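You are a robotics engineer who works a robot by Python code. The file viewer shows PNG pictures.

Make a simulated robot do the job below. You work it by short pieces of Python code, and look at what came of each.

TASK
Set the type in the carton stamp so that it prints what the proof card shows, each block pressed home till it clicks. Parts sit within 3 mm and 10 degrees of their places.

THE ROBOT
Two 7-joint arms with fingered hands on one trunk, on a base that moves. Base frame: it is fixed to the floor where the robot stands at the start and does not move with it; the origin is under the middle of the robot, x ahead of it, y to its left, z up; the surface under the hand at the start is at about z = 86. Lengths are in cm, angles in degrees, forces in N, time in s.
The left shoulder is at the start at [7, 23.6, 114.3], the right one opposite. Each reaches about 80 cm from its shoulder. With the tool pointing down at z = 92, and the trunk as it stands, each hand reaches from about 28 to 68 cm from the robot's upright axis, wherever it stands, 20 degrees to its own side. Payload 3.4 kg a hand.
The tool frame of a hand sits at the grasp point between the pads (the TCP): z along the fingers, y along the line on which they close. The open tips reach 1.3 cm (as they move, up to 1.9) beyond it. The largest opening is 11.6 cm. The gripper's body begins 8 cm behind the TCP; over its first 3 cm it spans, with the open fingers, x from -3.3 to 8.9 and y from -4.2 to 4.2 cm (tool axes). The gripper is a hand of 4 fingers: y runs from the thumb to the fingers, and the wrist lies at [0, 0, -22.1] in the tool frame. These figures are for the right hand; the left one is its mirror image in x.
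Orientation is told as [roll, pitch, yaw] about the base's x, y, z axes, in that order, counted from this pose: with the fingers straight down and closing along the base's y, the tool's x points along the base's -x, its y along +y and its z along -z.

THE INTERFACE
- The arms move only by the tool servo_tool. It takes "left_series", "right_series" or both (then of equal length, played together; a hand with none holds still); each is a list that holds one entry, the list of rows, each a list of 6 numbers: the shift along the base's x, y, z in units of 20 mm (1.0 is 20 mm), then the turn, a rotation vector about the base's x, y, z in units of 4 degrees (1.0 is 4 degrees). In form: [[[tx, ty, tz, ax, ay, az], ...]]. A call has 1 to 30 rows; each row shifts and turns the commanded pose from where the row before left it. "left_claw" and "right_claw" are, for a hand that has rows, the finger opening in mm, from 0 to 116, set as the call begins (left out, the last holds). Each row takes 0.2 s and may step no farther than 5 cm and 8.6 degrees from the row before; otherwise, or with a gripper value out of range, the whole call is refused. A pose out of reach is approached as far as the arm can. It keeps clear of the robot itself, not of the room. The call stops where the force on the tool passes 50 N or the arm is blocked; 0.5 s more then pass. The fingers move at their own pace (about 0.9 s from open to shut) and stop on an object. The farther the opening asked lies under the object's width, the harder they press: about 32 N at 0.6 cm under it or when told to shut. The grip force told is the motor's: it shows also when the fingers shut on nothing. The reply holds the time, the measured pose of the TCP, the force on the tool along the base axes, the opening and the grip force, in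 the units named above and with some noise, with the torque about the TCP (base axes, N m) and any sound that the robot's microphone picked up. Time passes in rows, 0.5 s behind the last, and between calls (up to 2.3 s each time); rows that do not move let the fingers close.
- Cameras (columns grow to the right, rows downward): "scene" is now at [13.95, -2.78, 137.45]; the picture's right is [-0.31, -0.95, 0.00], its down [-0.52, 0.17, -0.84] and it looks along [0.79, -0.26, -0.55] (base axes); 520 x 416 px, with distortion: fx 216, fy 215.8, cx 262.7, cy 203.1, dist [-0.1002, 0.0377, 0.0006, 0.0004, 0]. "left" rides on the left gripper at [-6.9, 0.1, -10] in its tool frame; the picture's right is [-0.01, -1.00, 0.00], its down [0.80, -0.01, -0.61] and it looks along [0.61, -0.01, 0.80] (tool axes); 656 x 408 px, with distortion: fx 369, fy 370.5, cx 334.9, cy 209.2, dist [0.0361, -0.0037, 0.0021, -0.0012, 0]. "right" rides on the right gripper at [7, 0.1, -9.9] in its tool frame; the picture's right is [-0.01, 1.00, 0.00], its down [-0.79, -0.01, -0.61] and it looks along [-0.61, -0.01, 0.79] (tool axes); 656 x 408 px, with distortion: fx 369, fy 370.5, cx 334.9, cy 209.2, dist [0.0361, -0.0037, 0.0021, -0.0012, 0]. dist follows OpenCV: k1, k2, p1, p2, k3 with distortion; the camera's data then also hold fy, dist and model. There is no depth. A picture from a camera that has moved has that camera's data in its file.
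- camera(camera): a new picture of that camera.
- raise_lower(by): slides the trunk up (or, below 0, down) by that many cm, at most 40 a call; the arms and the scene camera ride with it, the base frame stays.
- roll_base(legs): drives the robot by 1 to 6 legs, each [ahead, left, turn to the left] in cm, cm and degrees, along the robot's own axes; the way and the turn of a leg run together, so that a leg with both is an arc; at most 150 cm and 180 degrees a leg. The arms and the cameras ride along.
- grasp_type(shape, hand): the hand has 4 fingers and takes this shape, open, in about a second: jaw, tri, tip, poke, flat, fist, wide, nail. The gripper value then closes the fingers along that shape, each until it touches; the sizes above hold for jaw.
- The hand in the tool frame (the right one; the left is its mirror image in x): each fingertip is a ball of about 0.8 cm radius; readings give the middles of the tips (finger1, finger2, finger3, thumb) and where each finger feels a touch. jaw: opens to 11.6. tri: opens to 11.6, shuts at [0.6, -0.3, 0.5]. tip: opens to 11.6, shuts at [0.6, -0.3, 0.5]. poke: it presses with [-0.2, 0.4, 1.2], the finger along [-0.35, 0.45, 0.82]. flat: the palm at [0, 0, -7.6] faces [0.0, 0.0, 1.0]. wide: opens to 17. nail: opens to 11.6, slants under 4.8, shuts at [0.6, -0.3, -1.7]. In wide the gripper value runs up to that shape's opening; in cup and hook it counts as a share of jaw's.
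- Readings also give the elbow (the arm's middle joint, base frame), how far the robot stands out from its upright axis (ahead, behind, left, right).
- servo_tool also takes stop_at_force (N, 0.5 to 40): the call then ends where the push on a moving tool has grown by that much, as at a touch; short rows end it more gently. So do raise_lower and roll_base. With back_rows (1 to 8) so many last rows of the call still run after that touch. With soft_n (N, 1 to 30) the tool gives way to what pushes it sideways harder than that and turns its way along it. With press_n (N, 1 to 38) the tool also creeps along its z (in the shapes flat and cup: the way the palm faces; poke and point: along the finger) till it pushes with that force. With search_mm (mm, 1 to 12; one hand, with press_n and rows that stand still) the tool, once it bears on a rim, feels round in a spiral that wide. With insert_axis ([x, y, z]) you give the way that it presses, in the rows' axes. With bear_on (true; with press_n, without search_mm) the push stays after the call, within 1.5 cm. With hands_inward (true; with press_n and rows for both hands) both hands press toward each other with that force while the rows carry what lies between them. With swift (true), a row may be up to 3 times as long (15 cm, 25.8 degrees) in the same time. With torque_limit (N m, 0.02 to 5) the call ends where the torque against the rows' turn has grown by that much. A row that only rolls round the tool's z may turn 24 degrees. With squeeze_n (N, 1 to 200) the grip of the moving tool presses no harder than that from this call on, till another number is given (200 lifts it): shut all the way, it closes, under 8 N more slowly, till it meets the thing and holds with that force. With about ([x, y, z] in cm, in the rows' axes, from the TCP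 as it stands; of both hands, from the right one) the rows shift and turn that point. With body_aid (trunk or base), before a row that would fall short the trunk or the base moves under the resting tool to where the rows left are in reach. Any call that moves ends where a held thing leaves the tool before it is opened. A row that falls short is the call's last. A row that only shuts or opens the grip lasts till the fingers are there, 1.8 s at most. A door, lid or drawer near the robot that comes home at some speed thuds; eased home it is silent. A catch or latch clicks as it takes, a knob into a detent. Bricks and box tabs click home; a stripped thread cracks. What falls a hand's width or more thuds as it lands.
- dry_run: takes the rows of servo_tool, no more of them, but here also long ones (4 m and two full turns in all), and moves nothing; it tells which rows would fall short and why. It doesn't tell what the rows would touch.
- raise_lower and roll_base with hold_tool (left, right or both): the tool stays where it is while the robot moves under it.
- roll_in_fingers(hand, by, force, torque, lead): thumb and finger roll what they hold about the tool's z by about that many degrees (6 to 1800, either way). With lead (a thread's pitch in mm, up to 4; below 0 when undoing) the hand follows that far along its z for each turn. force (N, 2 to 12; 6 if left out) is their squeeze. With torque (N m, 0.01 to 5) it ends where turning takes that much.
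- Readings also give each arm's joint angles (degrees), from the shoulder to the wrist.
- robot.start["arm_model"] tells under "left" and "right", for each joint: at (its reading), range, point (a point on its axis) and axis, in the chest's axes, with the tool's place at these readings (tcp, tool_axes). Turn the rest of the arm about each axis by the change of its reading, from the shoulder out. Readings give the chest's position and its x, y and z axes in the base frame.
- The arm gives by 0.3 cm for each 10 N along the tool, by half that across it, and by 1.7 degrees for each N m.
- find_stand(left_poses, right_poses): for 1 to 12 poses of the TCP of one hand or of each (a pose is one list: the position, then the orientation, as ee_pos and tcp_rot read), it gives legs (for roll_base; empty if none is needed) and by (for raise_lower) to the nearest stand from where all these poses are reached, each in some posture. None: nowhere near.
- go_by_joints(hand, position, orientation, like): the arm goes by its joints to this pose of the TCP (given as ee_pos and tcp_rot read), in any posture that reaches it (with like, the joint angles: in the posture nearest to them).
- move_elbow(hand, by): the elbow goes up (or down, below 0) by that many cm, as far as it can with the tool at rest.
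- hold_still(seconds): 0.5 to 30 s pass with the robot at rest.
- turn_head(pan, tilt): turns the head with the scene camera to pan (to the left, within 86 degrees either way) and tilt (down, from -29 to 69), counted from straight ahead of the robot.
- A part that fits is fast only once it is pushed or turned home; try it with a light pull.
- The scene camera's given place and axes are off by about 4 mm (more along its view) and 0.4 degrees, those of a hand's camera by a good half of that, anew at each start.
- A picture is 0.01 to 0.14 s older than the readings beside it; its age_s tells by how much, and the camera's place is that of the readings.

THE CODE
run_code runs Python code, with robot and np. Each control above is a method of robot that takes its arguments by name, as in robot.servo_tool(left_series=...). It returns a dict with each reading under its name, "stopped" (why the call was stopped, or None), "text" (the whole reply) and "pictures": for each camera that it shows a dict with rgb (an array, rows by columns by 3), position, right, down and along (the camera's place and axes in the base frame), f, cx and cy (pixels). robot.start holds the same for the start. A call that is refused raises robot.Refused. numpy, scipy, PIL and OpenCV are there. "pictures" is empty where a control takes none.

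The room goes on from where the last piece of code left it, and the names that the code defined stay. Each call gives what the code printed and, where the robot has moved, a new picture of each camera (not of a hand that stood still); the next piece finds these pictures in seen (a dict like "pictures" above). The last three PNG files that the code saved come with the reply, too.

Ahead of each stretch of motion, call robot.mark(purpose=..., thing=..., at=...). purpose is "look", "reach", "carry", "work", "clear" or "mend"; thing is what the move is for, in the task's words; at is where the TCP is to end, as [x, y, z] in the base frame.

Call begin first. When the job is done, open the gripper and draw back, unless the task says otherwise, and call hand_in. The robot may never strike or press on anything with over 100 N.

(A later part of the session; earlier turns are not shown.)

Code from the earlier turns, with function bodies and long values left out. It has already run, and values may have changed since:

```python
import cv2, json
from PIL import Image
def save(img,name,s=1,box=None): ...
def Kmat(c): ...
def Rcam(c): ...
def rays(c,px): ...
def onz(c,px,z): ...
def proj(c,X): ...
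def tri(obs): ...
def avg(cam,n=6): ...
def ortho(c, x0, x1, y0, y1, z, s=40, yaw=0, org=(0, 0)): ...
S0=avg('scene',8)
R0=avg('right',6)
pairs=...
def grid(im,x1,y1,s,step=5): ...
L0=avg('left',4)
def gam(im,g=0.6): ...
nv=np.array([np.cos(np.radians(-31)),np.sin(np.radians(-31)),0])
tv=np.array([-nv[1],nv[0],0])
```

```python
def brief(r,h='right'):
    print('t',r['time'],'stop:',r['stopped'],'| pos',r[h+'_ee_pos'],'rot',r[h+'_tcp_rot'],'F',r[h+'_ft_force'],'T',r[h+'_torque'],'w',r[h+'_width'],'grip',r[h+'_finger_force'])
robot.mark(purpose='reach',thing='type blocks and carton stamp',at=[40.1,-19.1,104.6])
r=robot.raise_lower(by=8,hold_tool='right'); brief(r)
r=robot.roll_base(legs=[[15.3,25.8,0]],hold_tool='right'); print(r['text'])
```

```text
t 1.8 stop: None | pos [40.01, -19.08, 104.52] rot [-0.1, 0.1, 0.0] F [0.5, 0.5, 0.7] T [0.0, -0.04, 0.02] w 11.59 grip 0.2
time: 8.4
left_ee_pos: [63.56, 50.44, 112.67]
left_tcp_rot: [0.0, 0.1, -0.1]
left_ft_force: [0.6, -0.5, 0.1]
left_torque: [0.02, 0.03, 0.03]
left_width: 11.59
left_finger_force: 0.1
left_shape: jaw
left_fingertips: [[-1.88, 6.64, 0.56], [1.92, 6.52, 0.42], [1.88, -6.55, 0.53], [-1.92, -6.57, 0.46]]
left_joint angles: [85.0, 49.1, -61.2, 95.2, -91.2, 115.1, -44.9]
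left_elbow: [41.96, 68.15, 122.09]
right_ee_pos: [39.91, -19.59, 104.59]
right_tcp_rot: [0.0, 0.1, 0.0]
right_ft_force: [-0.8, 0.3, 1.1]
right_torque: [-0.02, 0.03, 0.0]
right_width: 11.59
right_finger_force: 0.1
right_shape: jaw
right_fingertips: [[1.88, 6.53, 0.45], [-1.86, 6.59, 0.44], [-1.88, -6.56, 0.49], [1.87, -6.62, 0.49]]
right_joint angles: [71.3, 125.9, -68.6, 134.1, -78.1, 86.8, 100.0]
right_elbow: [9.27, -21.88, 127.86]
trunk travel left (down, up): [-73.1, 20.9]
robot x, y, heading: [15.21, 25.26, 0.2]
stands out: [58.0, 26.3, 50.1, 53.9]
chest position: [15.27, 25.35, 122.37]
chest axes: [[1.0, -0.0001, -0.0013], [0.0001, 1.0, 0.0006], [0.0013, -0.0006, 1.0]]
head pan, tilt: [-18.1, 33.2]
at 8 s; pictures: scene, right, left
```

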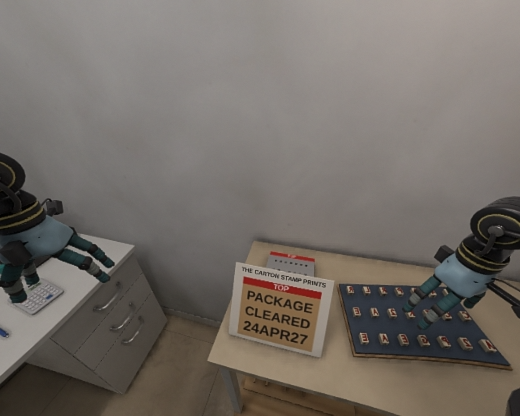

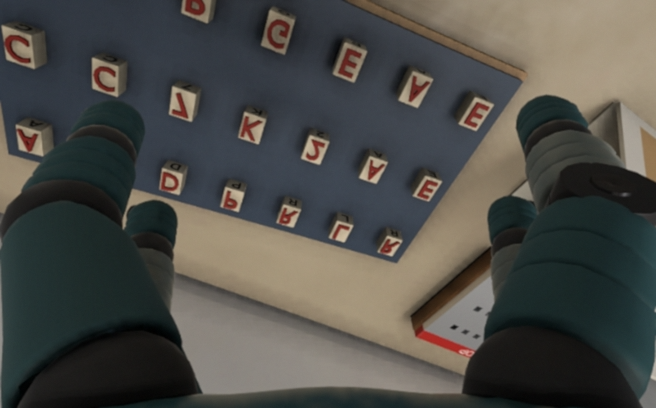

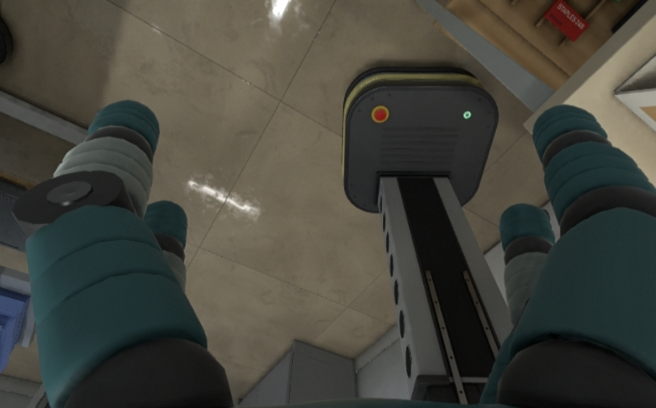

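```python
from scipy.spatial.transform import Rotation as Rot
RREF=np.diag([-1.,1,-1])
def Rtool(rpy): return Rot.from_euler('xyz',rpy,degrees=True).as_matrix()@RREF
def pose(r): return np.array(r['right_ee_pos'],float),Rtool(r['right_tcp_rot'])
R1=avg('right',4); S1=avg('scene',6)
robot.mark(purpose='reach',thing='type block E',at=[50,-12,95])
r=robot.grasp_type(shape='tip',hand='right'); last=r
print(r['text'])
p,R=pose(r)
def row_to(p,R,p2,R2): return list((np.array(p2)-p)/2)+list(np.degrees(Rot.from_matrix(R2@R.T).as_rotvec())/4)
pts=[([50,-12,95],68),([50,-12,90],68),([62,-8,98],62),([75,3,95],59),([75,3,90],59),([68,6.5,90],59),([62,-8,98],62),([46,-42,95],68),([46,-42,90],68),([33,-37,95],68),([33,-37,90],68),([44,-9,95],68),([44,-9,90],68)]
rows=[]
for q,yw in pts:
    R2=Rtool([0,0,yw]); rows.append([float(v) for v in row_to(p,R,q,R2)]); p=np.array(q,float);R=R2
print(robot.dry_run(right_series=[rows])['text'])
```

```text
time: 9.3
left_ee_pos: [63.61, 50.44, 112.65]
left_tcp_rot: [0.0, 0.1, -0.1]
left_ft_force: [-0.1, -0.3, 0.3]
left_torque: [0.01, 0.01, 0.0]
left_width: 11.59
left_finger_force: 0.1
left_shape: jaw
left_fingertips: [[-1.88, 6.64, 0.56], [1.92, 6.52, 0.42], [1.88, -6.55, 0.53], [-1.92, -6.57, 0.46]]
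left_joint angles: [85.0, 49.0, -61.2, 95.2, -91.2, 115.1, -44.9]
left_elbow: [41.96, 68.15, 122.09]
right_ee_pos: [39.96, -19.59, 104.59]
right_tcp_rot: [0.0, 0.1, 0.0]
right_ft_force: [-0.6, -0.4, -0.4]
right_torque: [-0.02, -0.04, 0.03]
right_width: 11.59
right_finger_force: 0.0
right_shape: tip
right_fingertips: [[1.88, 6.53, 0.45], [-1.86, 6.59, 0.44], [-1.88, -6.56, 0.49], [1.87, -6.62, 0.49]]
right_joint angles: [71.3, 125.9, -68.6, 134.1, -78.0, 86.8, 100.0]
right_elbow: [9.27, -21.88, 127.86]
trunk travel left (down, up): [-73.1, 20.9]
robot x, y, heading: [15.2, 25.25, 0.2]
stands out: [58.1, 26.3, 50.1, 53.9]
chest position: [15.31, 25.35, 122.37]
chest axes: [[1.0, -0.0001, -0.0017], [0.0001, 1.0, 0.0005], [0.0017, -0.0005, 1.0]]
head pan, tilt: [-18.1, 33.2]
every row is in reach
right fingertips at the last pose, as now bent (base frame): [[37.0, -8.2, 89.5], [38.4, -4.7, 89.5], [50.6, -9.6, 89.5], [49.2, -13.2, 89.5]]
at 9 s; pictures: scene
```

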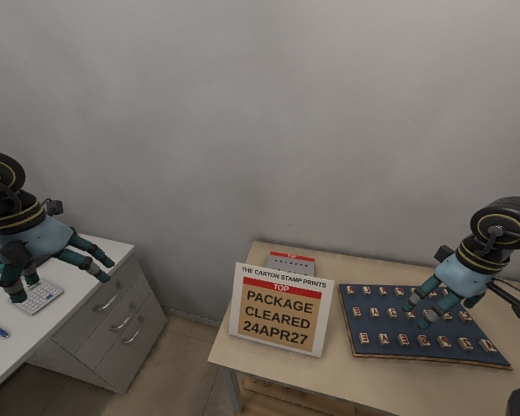

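```python
LOG=[]
def call(rows,**kw):
    global last
    rows=[[float(v) for v in x] for x in rows]
    r=robot.servo_tool(right_series=[rows],**kw); last=r; LOG.append(r); return r
def snd(r): return [l for l in r['text'].split('\n') if not l.startswith(('left_','right_','time','trunk','robot x','stands','chest','head'))]
def path_rows(p,R,pts,R2,vmax=3.0,wmax=7.5,nmin=2,ease=True):
    # smooth path from p through corner points pts (rounded) to pts[-1]
    Pn=[np.array(p,float)]+[np.array(q,float) for q in pts]
    C=np.array(Pn)
    if len(C)>2:
        for it in range(4):
            N=[C[0]]
            for i in range(1,len(C)-1):
                a=C[i-1]-C[i]; b=C[i+1]-C[i]; la=np.linalg.norm(a); lb=np.linalg.norm(b)
                N+= [C[i]+a/max(la,1e-9)*min(la*(0.4 if it==0 else 0.25),3.0), C[i]+b/max(lb,1e-9)*min(lb*(0.4 if it==0 else 0.25),3.0)]
            N.append(C[-1]); C=np.array(N)
    s=np.r_[0,np.cumsum(np.linalg.norm(np.diff(C,axis=0),axis=1))]+np.arange(len(C))*1e-9
    rv=np.degrees(Rot.from_matrix(R2@R.T).as_rotvec())
    k=1.35 if ease else 1
    n=int(max(nmin,np.ceil(k*s[-1]/vmax),np.ceil(k*np.linalg.norm(rv)/wmax)))
    u=np.linspace(0,1,n+1)
    if ease: u=0.3*u+0.7*(3*u**2-2*u**3)
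    Q=np.array([np.interp(u*s[-1],s,C[:,j]) for j in range(3)]).T
    return np.c_[np.diff(Q,axis=0)/2,np.outer(np.diff(u),rv)/4]
def go(pts,R2,vmax=3.0,nmin=2,**kw):
    p,R=pose(last)
    r=call(path_rows(p,R,pts,R2,vmax=vmax,nmin=nmin),**kw); brief(r); 
    if snd(r): print(snd(r))
    return r
Rg=Rtool([0,0,68])
tgt=np.array([50.3,-11.9,95.5])-Rg@np.array([0.6,-0.3,0.5])
robot.mark(purpose='reach',thing='type block E',at=list(tgt))
r=go([tgt],Rg,right_claw=38)
print(tgt,r['right_fingertips'],r['right_joint angles'],r['right_elbow'],r['pictures'].keys())
H1=avg('right',4); save(H1['rgb'],'a.png',2)
```

```text
t 13.1 stop: None | pos [50.02, -11.35, 96.02] rot [-0.1, -0.2, 68.0] F [0.5, -1.0, 0.5] T [-0.01, 0.01, -0.01] w 3.71 grip 0.0
["right joints allow a turn about the tool's z of: [110.0, -220.0]"]
[ 50.2466088  -11.23130771  96.        ] [[1.93, 2.72, 0.49], [-1.92, 2.63, 0.55], [-1.88, -2.67, 0.51], [1.86, -2.64, 0.35]] [61.0, 93.8, -70.2, 127.6, -94.3, 81.4, 56.4] [23.38, -25.48, 122.72] dict_keys([])
at 13 s; pictures: scene, right, a.png
```

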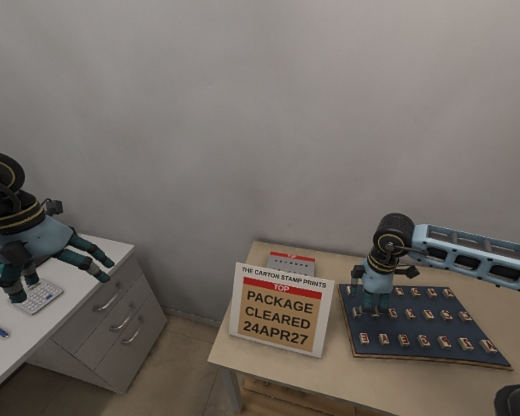

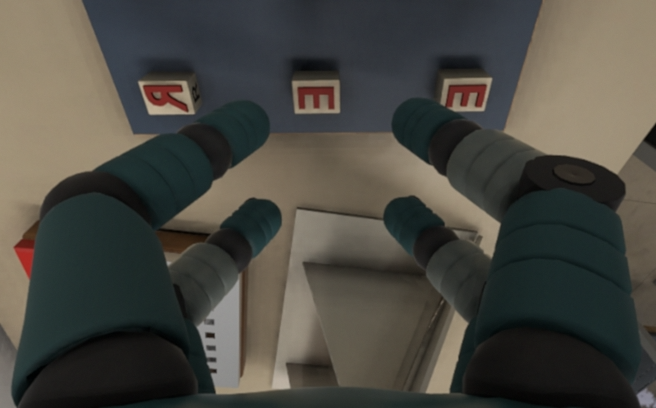

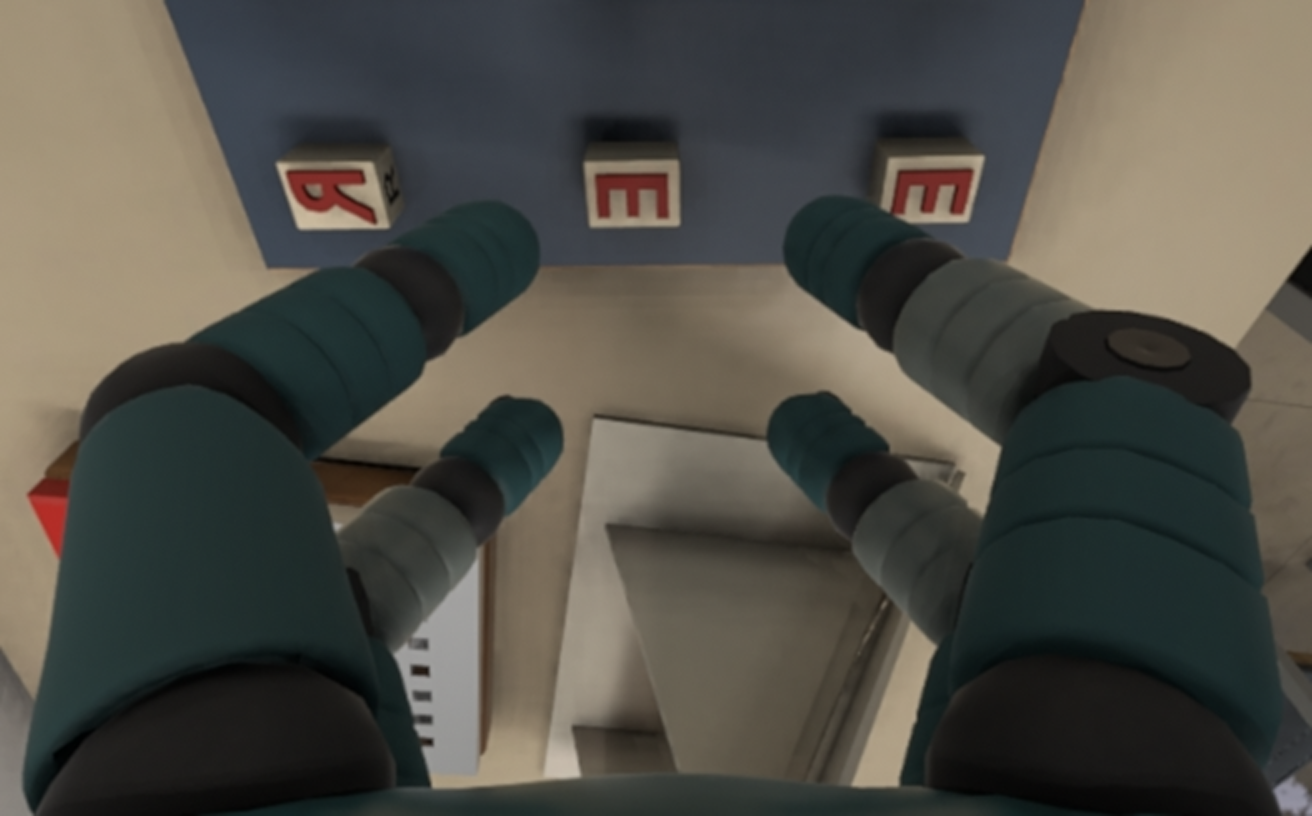

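```python
H1=avg('right',8); H1p=pose(last)
def zoom(c,box,s,name,pts=None,g=0.8,lines=None):
    x0,y0,x1,y1=box
    im=cv2.resize(gam(c['rgb'][y0:y1,x0:x1],g),None,fx=s,fy=s,interpolation=cv2.INTER_CUBIC)
    f=lambda u:(int(round((u[0]-x0+.5)*s-.5)),int(round((u[1]-y0+.5)*s-.5)))
    for x in range((x0//10+1)*10,x1,10):
        u=f((x,y0))[0]; cv2.line(im,(u,0),(u,8),(0,255,255),1); cv2.putText(im,str(x),(u-12,20),0,0.35,(0,255,255),1)
    for y in range((y0//10+1)*10,y1,10):
        v=f((x0,y))[1]; cv2.line(im,(0,v),(8,v),(0,255,255),1); cv2.putText(im,str(y),(10,v+4),0,0.35,(0,255,255),1)
    if pts is not None:
        for u in pts: cv2.circle(im,f(u),2,(0,255,0),-1)
    if lines is not None:
        for a,b in lines: cv2.line(im,f(a),f(b),(0,255,0),1)
    if name: Image.fromarray(im).save(name)
    return im
a=zoom(H1,(130,55,210,125),7,None); b=zoom(H1,(275,55,355,125),7,None)
Image.fromarray(np.hstack([a,b])).save('a.png')
# finger side view: resample on tool plane x=1.9
p,R=H1p
ys=np.arange(-9,9,1/60); zs=np.arange(-7,2.5,1/60); Y,Z=np.meshgrid(ys,zs)
W=p+np.c_[np.full(Y.size,1.9),Y.ravel(),Z.ravel()]@R.T
uv=proj(H1,W).astype(np.float32)
im=cv2.remap(gam(H1['rgb']),uv[:,0].reshape(Y.shape),uv[:,1].reshape(Y.shape),cv2.INTER_CUBIC)
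for y in range(-9,9): cv2.line(im,((y+9)*60,0),((y+9)*60,600),(0,255,0),1); cv2.putText(im,str(y),((y+9)*60+2,12),0,0.45,(255,255,0),1)
for z in range(-7,3): cv2.line(im,(0,(z+7)*60),(1080,(z+7)*60),(0,255,0),1); cv2.putText(im,str(z),(2,(z+7)*60+14),0,0.45,(255,255,0),1)
Image.fromarray(im).save('b.png')
print(R.T@(H1['position']-p), R.T@Rcam(H1))
im=zoom(H1,(60,80,600,280),2,'c.png',pts=proj(H1,p+np.array(last['right_fingertips'])@R.T))
```

```text
[ 6.81442066  0.11681736 -9.90406607] [[-9.07436667e-03 -7.96197975e-01 -6.04968132e-01]
 [ 9.99958434e-01 -6.68908441e-03 -6.19562226e-03]
 [ 8.86258995e-04 -6.04999207e-01  7.96225580e-01]]
at 13 s; pictures: a.png, b.png, c.png
```

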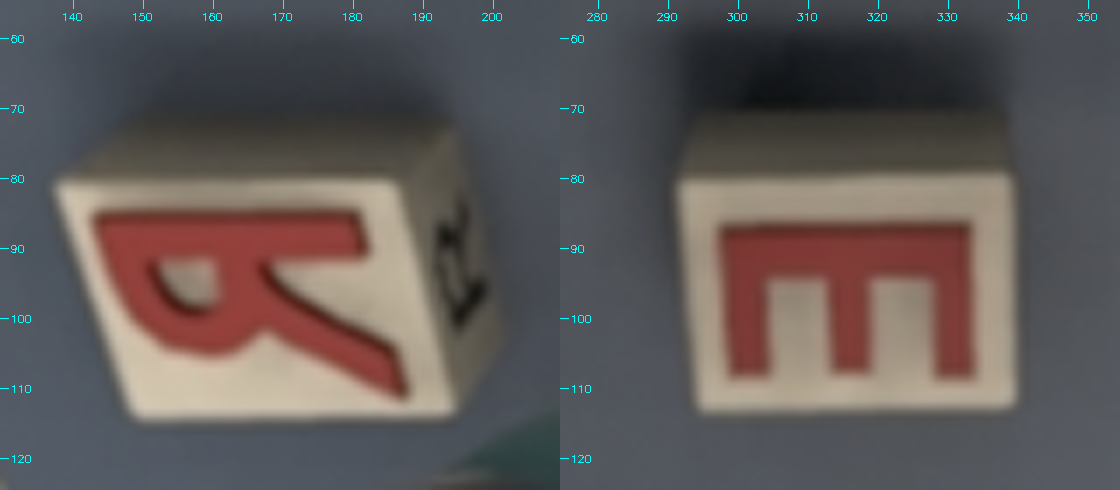

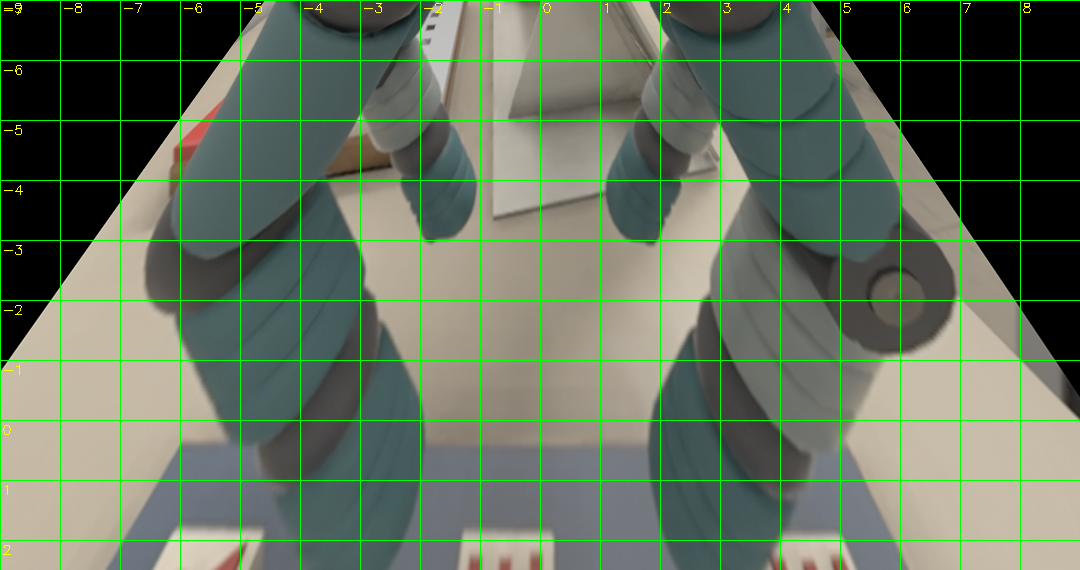

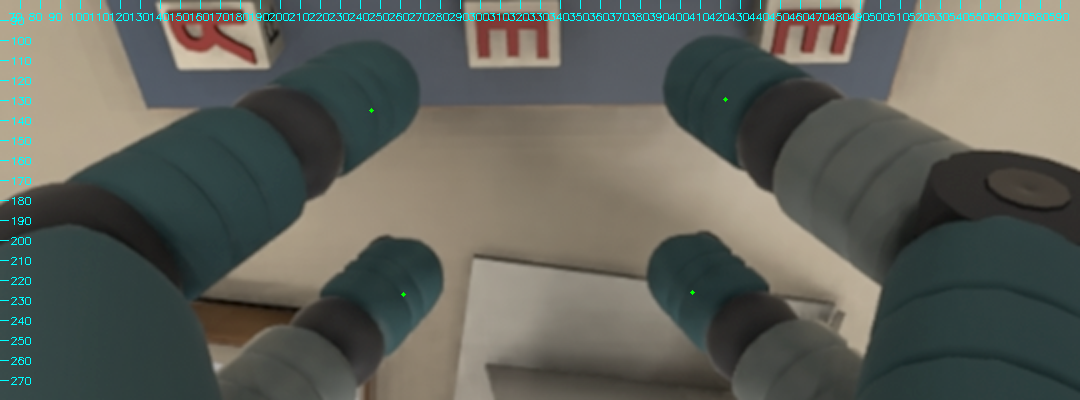

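```python
from scipy.optimize import least_squares
from scipy.ndimage import map_coordinates, gaussian_filter
def avg(cam,n=4):
    global last
    Rr=[robot.camera(camera=cam) for i in range(n)]
    L=[r['pictures'][cam] for r in Rr]
    c=dict(L[-1]); c['img']=np.mean([l['rgb'].astype(float) for l in L],0); c['rgb']=np.clip(c['img']+.5,0,255).astype(np.uint8)
    for k in ['position','right','down','along']: c[k]=np.mean([l[k] for l in L],0)
    if 'right_ee_pos' in Rr[-1]:
        c['p']=np.mean([r['right_ee_pos'] for r in Rr],0); c['rpy']=np.mean([r['right_tcp_rot'] for r in Rr],0); c['R']=Rtool(c['rpy'])
        c['tips']=np.mean([r['right_fingertips'] for r in Rr],0); c['F']=np.mean([r['right_ft_force'] for r in Rr],0)
        c['all']=np.array([r['right_ee_pos']+r['right_tcp_rot'] for r in Rr]); last=Rr[-1]
    return c
H1=avg('right',8)
print(H1.get('all'))
print(H1['R'].T@(H1['position']-H1['p']), H1['R'].T@Rcam(H1))
print(robot.camera(camera='right')['text'])
```

```text
None
Traceback (most recent call last):
  File "code9", line 17, in <module>
    print(H1['R'].T@(H1['position']-H1['p']), H1['R'].T@Rcam(H1))
          ~~^^^^^
KeyError: 'R'
at 13 s; pictures: none, as the robot has not moved
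```

```python
r=robot.camera(camera='right'); print(r.keys(), r['text'])
for i in range(4):
    c=robot.camera(camera='right')['pictures']['right']; print(c['position'],c['right'],c['along'],c['age_s'])
st=robot.start; p0,Rt0=pose(st); c=st['pictures']['right']
print(Rt0.T@(c['position']-p0),Rt0.T@Rcam(c))
print(R1['position'],R1['right'],R1['along'])
print({k:v for k,v in seen['right'].items() if k!='rgb'})
```

```text
dict_keys(['stopped', 'text', 'taken', 'pictures']) taken
[ 47.33 -17.65 105.9 ] [-0.9238  0.383  -0.0026] [ 0.2347  0.5606 -0.7941] 0.051
[ 47.33 -17.65 105.9 ] [-0.9238  0.383  -0.0026] [ 0.2347  0.5606 -0.7941] 0.051
[ 47.33 -17.65 105.9 ] [-0.9238  0.383  -0.0026] [ 0.2347  0.5606 -0.7941] 0.051
[ 47.33 -17.65 105.9 ] [-0.9238  0.383  -0.0026] [ 0.2347  0.5606 -0.7941] 0.051
[ 6.99721576  0.11       -9.85780258] [[-0.00924891 -0.79443753 -0.60727545]
 [ 0.99995592 -0.00636428 -0.00690376]
 [ 0.00161973 -0.60731253  0.79446137]]
[ 32.85 -19.55 114.69] [0.0099 1.     0.0027] [ 0.6047 -0.0039 -0.7964]
{'position': array([ 47.33, -17.65, 105.9 ]), 'right': array([-0.9238,  0.383 , -0.0026]), 'down': array([0.3027, 0.7341, 0.6078]), 'along': array([ 0.2347,  0.5606, -0.7941]), 'f': 369.0, 'cx': 334.9, 'cy': 209.2, 'fy': 370.5, 'dist': array([ 0.0361, -0.0037,  0.0021, -0.0012,  0.    ]), 'model': 'radial', 'age_s': 0.051}
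at 13 s; pictures: none, as the robot has not moved
```

```python
CP=np.array([7.0,0.11,-9.87]); CR=Rt0.T@Rcam(st['pictures']['right'])
def toolof(c):
    R=Rcam(c)@CR.T; return np.array(c['position'])-R@CP,R
def rpy(R): return Rot.from_matrix(R@RREF).as_euler('xyz',degrees=True)
for c in (R0,R1,H1):
    p,R=toolof(c); print(p.round(2),rpy(R).round(2))
def corr(c,m):
    # camera with mount correction m (3 shift cm, 3 rot deg, camera axes)
    R=Rcam(c); R2=R@Rot.from_rotvec(np.radians(m[3:6])).as_matrix()
    d=dict(c); d['position']=np.array(c['position'])+R@np.array(m[:3]); d['right'],d['down'],d['along']=R2.T; return d
def Rz(a): return Rot.from_euler('z',a,degrees=True).as_matrix()
def lum(c):
    if 'lum' not in c:
        im=c['img'] if 'img' in c else c['rgb'].astype(float)
        c['lum']=gaussian_filter((im[...,1]*0.6+im[...,0]*0.2+im[...,2]*0.2),0.6)
    return c['lum']
def fingermask(c):
    if 'fm' not in c:
        im=gaussian_filter(c['rgb'].astype(float),(1,1,0))
        m=((im[...,1]>im[...,0]*1.25+2)&(im[...,1]>im[...,2]*0.9))
        c['fm']=cv2.dilate(cv2.morphologyEx(m.astype(np.uint8),cv2.MORPH_OPEN,np.ones((3,3))),np.ones((7,7)))>0
    return c['fm']
def edge_find(c,cc,A,B,inside,n=9,rng=3.0,sign=1,thr=6,lo=0.12):
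    # points on image edge near the 3D segment AB; sign=1: brighter toward 'inside'
    s=np.linspace(lo,1-lo,n); X=A+np.outer(s,B-A); u=proj(cc,X); e=proj(cc,[A,B]); t=e[1]-e[0]; t/=np.linalg.norm(t); nn=np.array([-t[1],t[0]])
    if (proj(cc,inside)[0]-u[n//2])@nn<0: nn=-nn
    ds=np.arange(-rng,rng+.01,0.1); L=lum(c); out=[]; fm=fingermask(c)
    for si,ui in zip(s,u):
        if not(4<ui[0]<651 and 4<ui[1]<403) or fm[int(ui[1]),int(ui[0])]: continue
        pr=np.mean([map_coordinates(L,[(ui[1]+ds*nn[1]+k*t[1]),(ui[0]+ds*nn[0]+k*t[0])],order=1) for k in (-1,0,1)],0)
        g=sign*gaussian_filter(np.gradient(pr,ds),5,mode='nearest'); j=np.argmax(g)
        if j<3 or j>len(ds)-4 or g[j]<thr: continue
        out.append((si,ui+ds[j]*nn,nn))
    return out
def rect(cn,R,l,w): return cn+np.array([[l/2,w/2,0],[l/2,-w/2,0],[-l/2,-w/2,0],[-l/2,w/2,0]])@R.T
# initial block places from R1 by bright/red blobs
NAMES=[list('RLRPD4A'),list('EA2K7CC'),list('EAEGP2A')]
ey=np.array([-np.sin(np.radians(-22)),np.cos(np.radians(-22)),0]); ex=np.array([ey[1],-ey[0],0])
e=onz(H1,[(291.5,80),(339.3,79.3),(339.8,112.7),(294.3,113.5)],89)
print(e.round(2))
zoom(R1,(400,160,450,215),14,'a.png')
```

```text
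[ 40.12 -19.09 104.56] [ 0.   0.1 -0. ]
[ 39.82 -19.62 104.8 ] [ 0.25  0.18 -0.04]
[ 50.06 -11.2   96.03] [-6.000e-02 -3.000e-02  6.801e+01]
[[ 51.32 -13.27  89.  ]
 [ 49.31 -12.47  89.  ]
 [ 49.88 -11.    89.  ]
 [ 51.92 -11.8   89.  ]]
at 13 s; pictures: a.png
```

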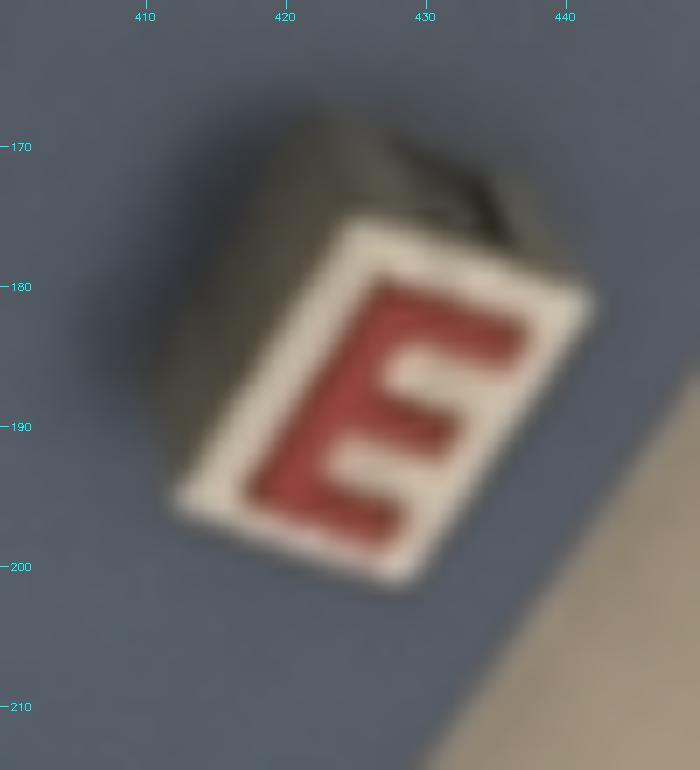

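```python
def blobs(c):
    im=c['rgb'].astype(float); red=(im[...,0]>1.6*im[...,1]+8)&(im[...,0]>1.6*im[...,2]+8)&(im[...,0]>60)
    n,lab,stt,cen=cv2.connectedComponentsWithStats(red.astype(np.uint8))
    return np.array([cen[i] for i in range(1,n) if stt[i,4]>25])
B={}
e0=np.array([50.6,-12.15,89])
for i in range(3):
    for j in range(7): B[(i,j)]=np.r_[(e0+(1-i)*7*ex-j*4.95*ey)[:2],-22]
def fit_top(c,x0,z,l,w,cc=None,it=4,rng=3.5):
    cc=cc or c; x=np.array(x0,float)
    for k in range(it):
        cn=np.r_[x[:2],z]; Q=rect(cn,Rz(x[2]),l,w); obs=[]
        for e in range(4):
            obs+=[(e,s,u,nn) for s,u,nn in edge_find(c,cc,Q[e],Q[(e+1)%4],cn,rng=rng if k<2 else 2)]
        if len(obs)<12 or len(set(o[0] for o in obs))<3: return None
        E=np.array([o[0] for o in obs]);Sx=np.array([o[1] for o in obs]);U=np.array([o[2] for o in obs]);N=np.array([o[3] for o in obs])
        def f(y):
            Q=rect(np.r_[y[:2],z],Rz(y[2]),l,w); return np.sum((proj(cc,Q[E]+Sx[:,None]*(Q[(E+1)%4]-Q[E]))-U)*N,1)
        x=least_squares(f,x,loss='soft_l1',f_scale=0.3).x
    return x,(E,Sx,U,N),np.sqrt(np.mean(f(x)**2))
OBS=[]
for nm,c in (('R0',R0),('R1',R1),('H1',H1)):
    bl=onz(c,blobs(c),89.1)
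    for k,b in B.items():
        d=np.linalg.norm(bl[:,:2]-b[:2],axis=1); j=d.argmin()
        if d[j]<1.3:
            o=fit_top(c,np.r_[bl[j,:2],-22],89,2.18,1.58,it=5,rng=4.5)
            if o: print(nm,k,NAMES[k[0]][k[1]],o[0].round(2),len(o[1][0]),round(o[2],2)); OBS.append((nm,c,k,o))
```

```text
R0 (0, 0) R [ 56.62 -14.64 -21.58] 36 0.46
R0 (0, 1) L [ 54.8  -19.2  -21.59] 36 0.31
R0 (0, 2) R [ 52.98 -23.81 -21.83] 36 0.46
R0 (0, 3) P [ 51.17 -28.4  -21.59] 36 0.42
R0 (0, 4) D [ 49.33 -33.04 -21.18] 36 0.55
R0 (0, 6) A [ 45.65 -42.31 -21.48] 36 0.31
R0 (1, 0) E [ 50.2  -12.03 -21.82] 36 0.31
R0 (1, 1) A [ 48.38 -16.61 -21.77] 36 0.17
R0 (1, 2) 2 [ 46.54 -21.2  -21.57] 36 0.24
R0 (1, 3) K [ 44.71 -25.8  -21.98] 36 0.36
R0 (1, 4) 7 [ 42.88 -30.41 -21.31] 36 0.33
R0 (1, 5) C [ 41.03 -35.04 -21.85] 36 0.35
R0 (2, 0) E [ 43.78  -9.45 -21.74] 36 0.1
R0 (2, 1) A [ 41.95 -14.02 -21.93] 36 0.11
R0 (2, 2) E [ 40.11 -18.61 -21.52] 36 0.28
R0 (2, 3) G [ 38.27 -23.18 -21.24] 36 0.48
R1 (0, 0) R [ 56.73 -14.59 -22.02] 36 0.51
R1 (0, 1) L [ 54.89 -19.2  -21.67] 36 0.35
R1 (0, 2) R [ 53.03 -23.84 -21.71] 36 0.54
R1 (0, 3) P [ 51.19 -28.47 -21.72] 36 0.47
R1 (0, 4) D [ 49.32 -33.12 -21.76] 36 0.59
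R1 (0, 6) A [ 45.6  -42.44 -21.61] 36 0.35
R1 (1, 0) E [ 50.27 -11.96 -21.74] 36 0.38
R1 (1, 1) A [ 48.41 -16.57 -21.84] 36 0.27
R1 (1, 2) 2 [ 46.55 -21.21 -21.52] 36 0.32
R1 (1, 3) K [ 44.69 -25.84 -21.84] 36 0.42
R1 (1, 4) 7 [ 42.84 -30.49 -21.65] 36 0.37
R1 (1, 5) C [ 40.97 -35.14 -21.82] 36 0.41
R1 (1, 6) C [ 39.1  -39.79 -22.35] 31 0.42
R1 (2, 0) E [ 43.79  -9.34 -21.83] 36 0.22
R1 (2, 1) A [ 41.93 -13.96 -21.9 ] 36 0.23
R1 (2, 2) E [ 40.07 -18.59 -21.56] 36 0.37
R1 (2, 3) G [ 38.2  -23.21 -21.62] 36 0.44
H1 (0, 0) R [ 57.05 -14.72 -21.59] 36 0.15
H1 (1, 0) E [ 50.61 -12.14 -21.22] 36 0.12
H1 (2, 0) E [ 44.22  -9.58 -21.56] 30 0.26
at 13 s; pictures: none, as the robot has not moved
```

```python
def onplane(c,px,P0,N):
    d=rays(c,px); p=np.array(c['position'],float); return p+d*(((P0-p)@N)/(d@N))[:,None]
a=np.radians(-21.7); ex=np.array([np.cos(a),np.sin(a),0]); ey=np.array([-ex[1],ex[0],0])
zt=88.78
e=onz(H1,[(291.5,80),(339.3,79.3),(339.8,112.7),(294.3,113.5)],zt); print(e@ex,e@ey)
print('bottom',onplane(H1,[(294.5,71),(338,70.5)],e[0],ey))
q=onz(H1,[(137.3,80.5),(186.5,80.3),(195,113.8),(148.5,114.5)],zt); print(q@ex,q@ey)
print('bottom',onplane(H1,[(194.5,71.5),(202.5,104)],q[1],ex), onplane(H1,[(194.5,71.5),(150,71.5)],q[1],ey))
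zoom(R1,(405,240,500,370),9,'a.png')
zoom(H1,(0,210,260,400),4,'b.png')
zoom(S1,(255,240,330,285),14,'c.png')
```

```text
[52.62037418 50.42206269 50.40978441 52.62603404] [6.71983938 6.7136395  8.3139245  8.3283109 ]
bottom [[ 51.35520306 -13.20433789  87.46862153]
 [ 49.38364171 -12.41975834  87.47176609]]
[59.65079821 57.42371424 57.43844515 59.67754188] [6.69663    6.69669638 8.29990884 8.32070123]
bottom [[ 55.82423392 -15.02541973  87.5545178 ]
 [ 56.42124327 -13.52520147  87.55525037]] [[ 55.84931453 -15.01767023  87.50034978]
 [ 57.84630937 -15.812371    87.47201475]]
at 13 s; pictures: a.png, b.png, c.png
```

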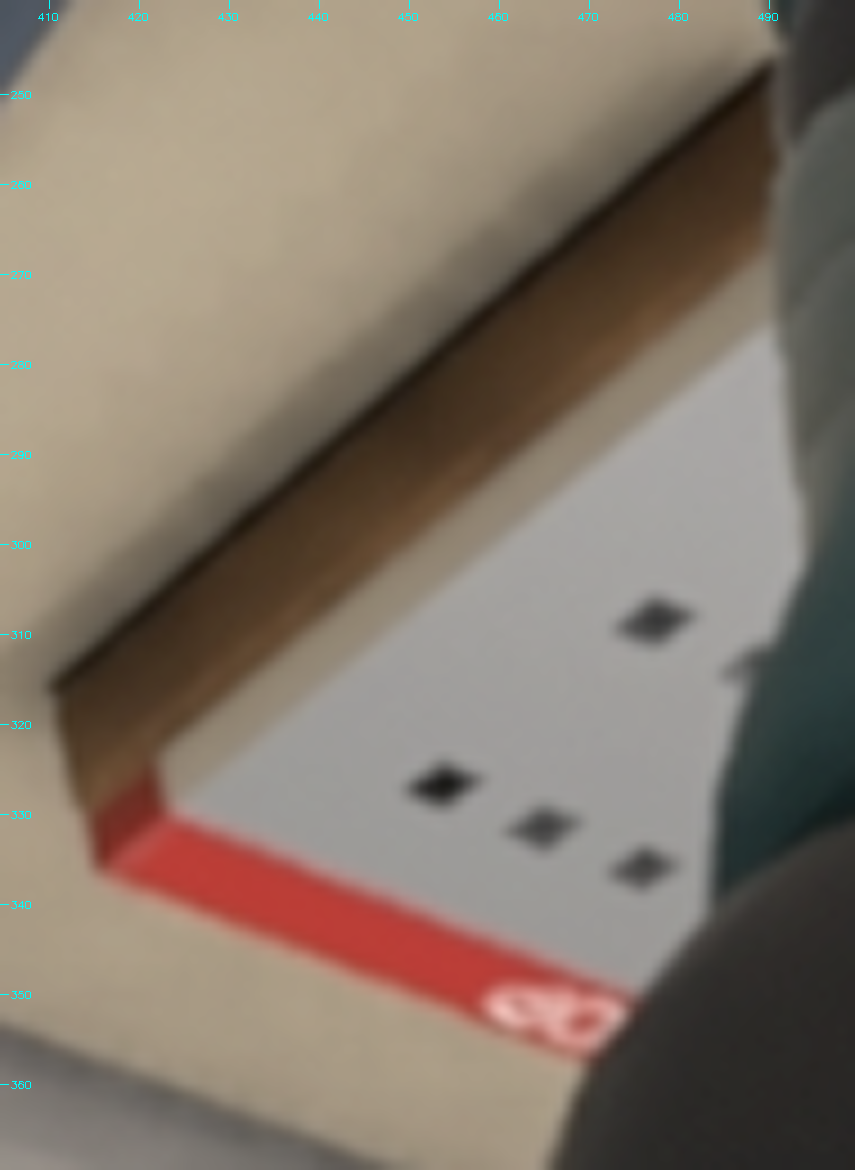

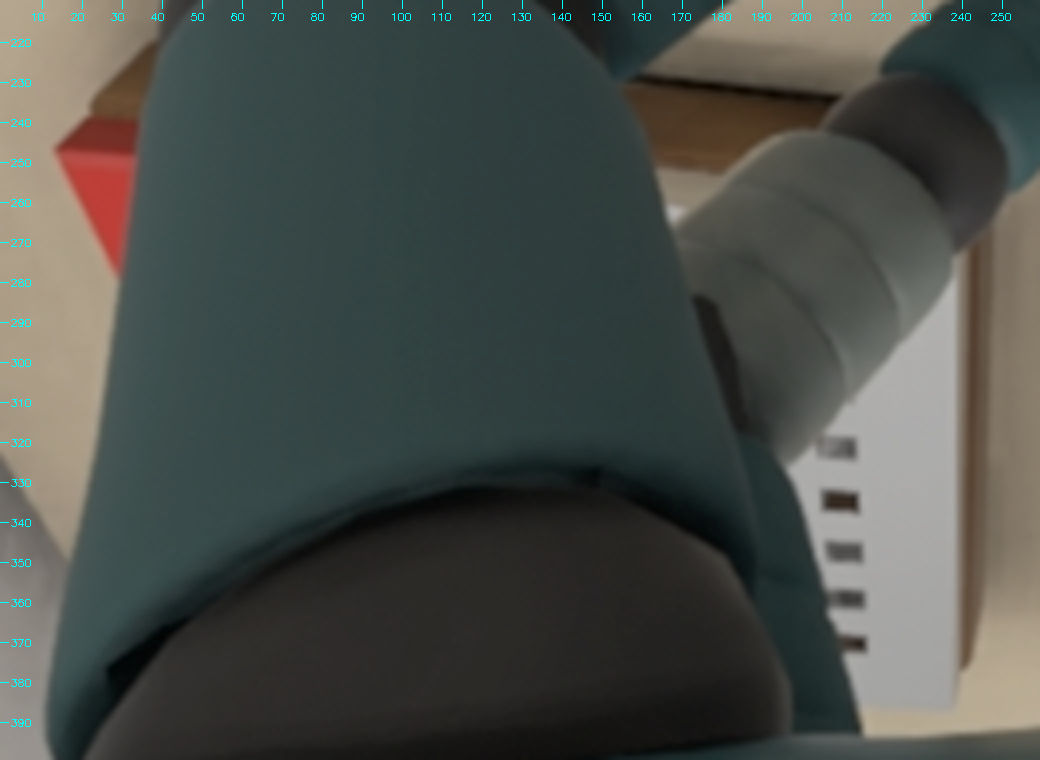

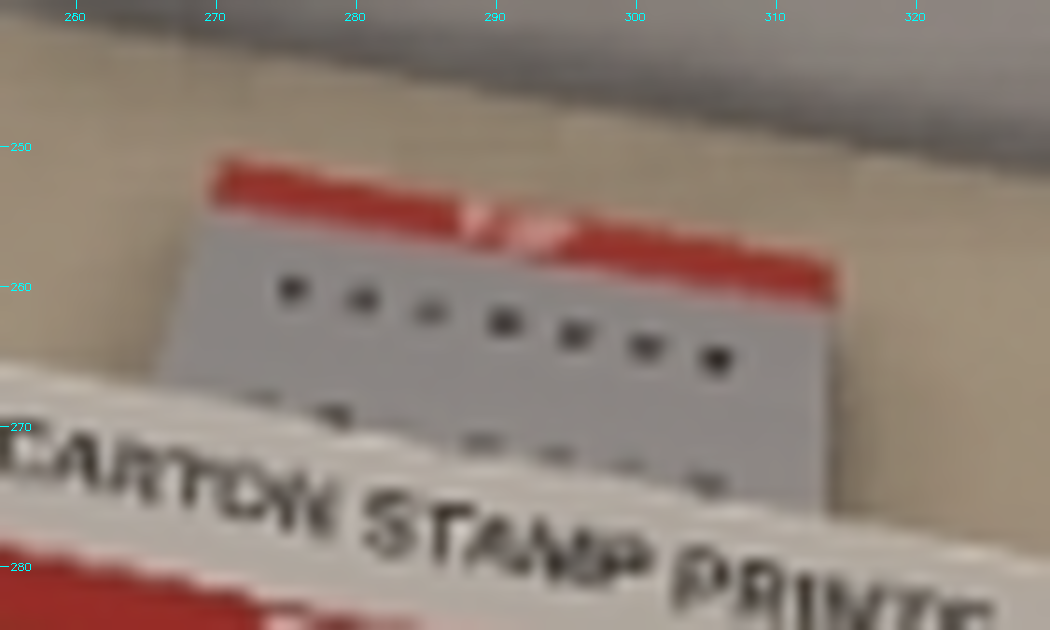

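```python
PT=np.array([1.9,-0.07,0.5]); TILT=25
BL,BW,BH=2.2,1.6,1.3
Rm=Rtool([0,-TILT,68.3])
def tcp_for(pin,R): return np.array(pin,float)-R@PT
def pinch(r=None):
    p,R=pose(r or last); return p+R@PT
def snap(n=3):
    L=[robot.camera(camera='right')['pictures']['right'] for i in range(n)]
    c=dict(L[-1]); c['img']=np.mean([l['rgb'].astype(float) for l in L],0); c['rgb']=np.clip(c['img']+.5,0,255).astype(np.uint8)
    c['rp'],c['rR']=pose(last); c['p'],c['R']=toolof(c); return c
bc=51.52*ex+7.52*ey+np.array([0,0,zt])
tgt=tcp_for(bc+[0,0,1.8],Rm)
robot.mark(purpose='reach',thing='type block E',at=list(tcp_for(bc+[0,0,-0.4],Rm)))
r=go([tgt],Rm,vmax=2,right_claw=34)
c=H2=snap(); print(tgt.round(2),c['p'].round(2),rpy(c['R']).round(2),r['right_fingertips'],r['right_joint angles'])
o=fit_top(c,np.r_[bc[:2],-21.7],zt,BL,BW,rng=8); print(bc,o and (o[0],o[2],len(o[1][0])))
save(c['rgb'],'a.png',2)
```

```text
t 14.6 stop: None | pos [51.0, -10.45, 91.91] rot [0.3, -25.0, 68.4] F [0.5, 0.3, -0.3] T [-0.02, 0.0, 0.02] w 3.4 grip 0.0
["right joints allow a turn about the tool's z of: [140.0, -200.0]"]
[ 51.14 -10.63  91.84] [ 51.13 -10.48  91.86] [  0.47 -24.94  68.37] [[1.85, 2.54, 0.49], [-1.93, 2.47, 0.51], [-1.89, -2.48, 0.41], [1.9, -2.4, 0.53]] [56.7, 101.0, -80.3, 118.6, -72.0, 52.6, 28.6]
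[ 50.6494057 -12.062276   88.78     ] (array([ 50.67871948, -11.94815161, -21.53683247]), np.float64(0.377035963084793), 36)
at 15 s; pictures: scene, right, a.png
```

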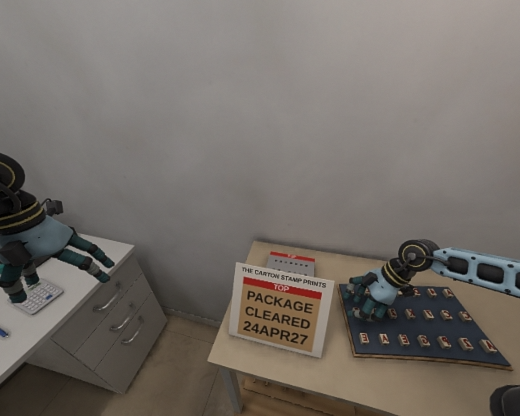

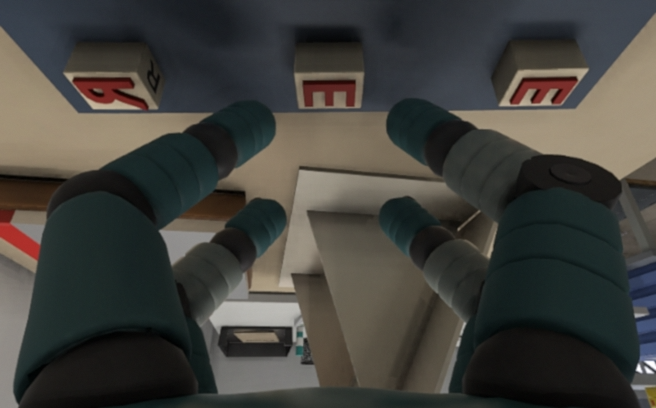

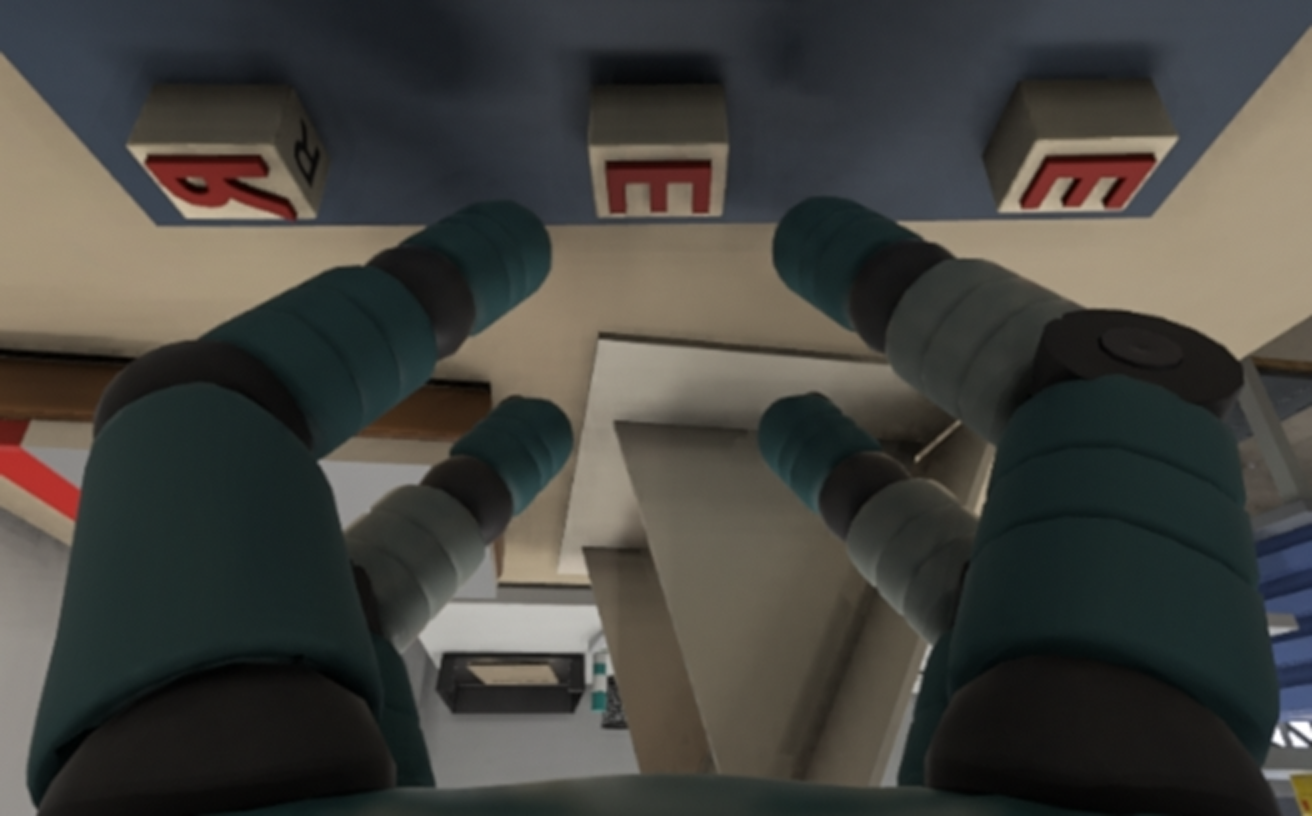

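```python
for k in [(0,0),(1,0),(2,0)]:
    o=fit_top(H2,np.r_[(bc+(1-k[0])*7*ex)[:2]+[0.03,0.11],-21.7],zt,BL,BW,rng=5,it=5); print(k,o[0].round(2),o[2],len(o[1][0])); OBS.append(('H2',H2,k,o))
views=['R0','R1','H1','H2']
def unpack(x): return x[:6],x[6:13],{v:x[13+6*i:19+6*i] for i,v in enumerate(views)}
def resid(x):
    m,g,dv=unpack(x); out=[]
    for nm,c,k,o in OBS:
        cc=corr(c,m+dv[nm]); Rr=Rz(g[3]); cn=np.r_[g[0],g[1],g[2]]+Rr@np.array([(1-k[0])*7.0,-k[1]*5.0,0])
        E,Sx,U,N=o[1]; Q=rect(cn,Rr,g[4],g[5]); out.append((np.sum((proj(cc,Q[E]+Sx[:,None]*(Q[(E+1)%4]-Q[E]))-U)*N,1)-g[6])/0.5)
    out.append(m/np.array([.15,.15,.2,.2,.2,.2]))
    for v in views: out.append(dv[v]/np.array([.07,.07,.07,.12,.12,.12]))
    return np.concatenate(out)
x0=np.r_[np.zeros(6),50.65,-12.06,88.78,-21.7,2.2,1.6,0,np.zeros(24)]
s=least_squares(resid,x0,loss='soft_l1'); m,g,dv=unpack(s.x)
print('mount',m.round(3),'\ngrid',g.round(3)); 
for v in views: print(v,dv[v].round(3))
print(np.sqrt(np.mean(resid(s.x)**2))*0.5)
cov=np.linalg.inv(s.jac.T@s.jac); print(np.sqrt(np.diag(cov))[:13].round(3))
cc=corr(H2,m+dv['H2'])
a_=zoom(H2,(200,80,300,180),6,None); b_=zoom(H2,(370,80,470,180),6,None)
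c_=zoom(H2,(200,180,300,280),6,None); d_=zoom(H2,(370,180,470,280),6,None)
Image.fromarray(gam(np.vstack([np.hstack([a_,b_]),np.hstack([c_,d_])]),0.7)).save('a.png')
cm=corr(H2,m); print(proj(cm,H2['p']+np.array([[1.9,2.5,.5],[1.9,-2.5,.5],[-1.9,2.5,.5],[-1.9,-2.5,.5]])@H2['R'].T))
```

```text
(0, 0) [ 57.16 -14.56 -21.91] 0.21589801346064275 35
(1, 0) [ 50.68 -11.95 -21.52] 0.37828000602097134 36
(2, 0) [ 44.25  -9.38 -21.26] 0.37866645606804816 36
mount [ 0.018  0.218  0.032 -0.018  0.293  0.28 ] 
grid [ 50.617 -11.773  88.903 -22.062   2.153   1.55    0.547]
R0 [-0.044  0.041 -0.058  0.036  0.058  0.081]
R1 [ 0.027 -0.043  0.19  -0.017 -0.08  -0.058]
H1 [-0.003  0.047  0.015 -0.056  0.04   0.07 ]
H2 [ 0.02  -0.012 -0.035  0.028  0.038 -0.017]
0.20151522570629532
[0.082 0.15  0.14  0.082 0.202 0.201 0.076 0.098 0.184 0.28  0.007 0.007
 0.049]
[[412.29114066 127.31260289]
 [248.64976642 129.12087369]
 [400.15204021 223.48450912]
 [264.41772018 225.02820285]]
at 15 s; pictures: a.png
```

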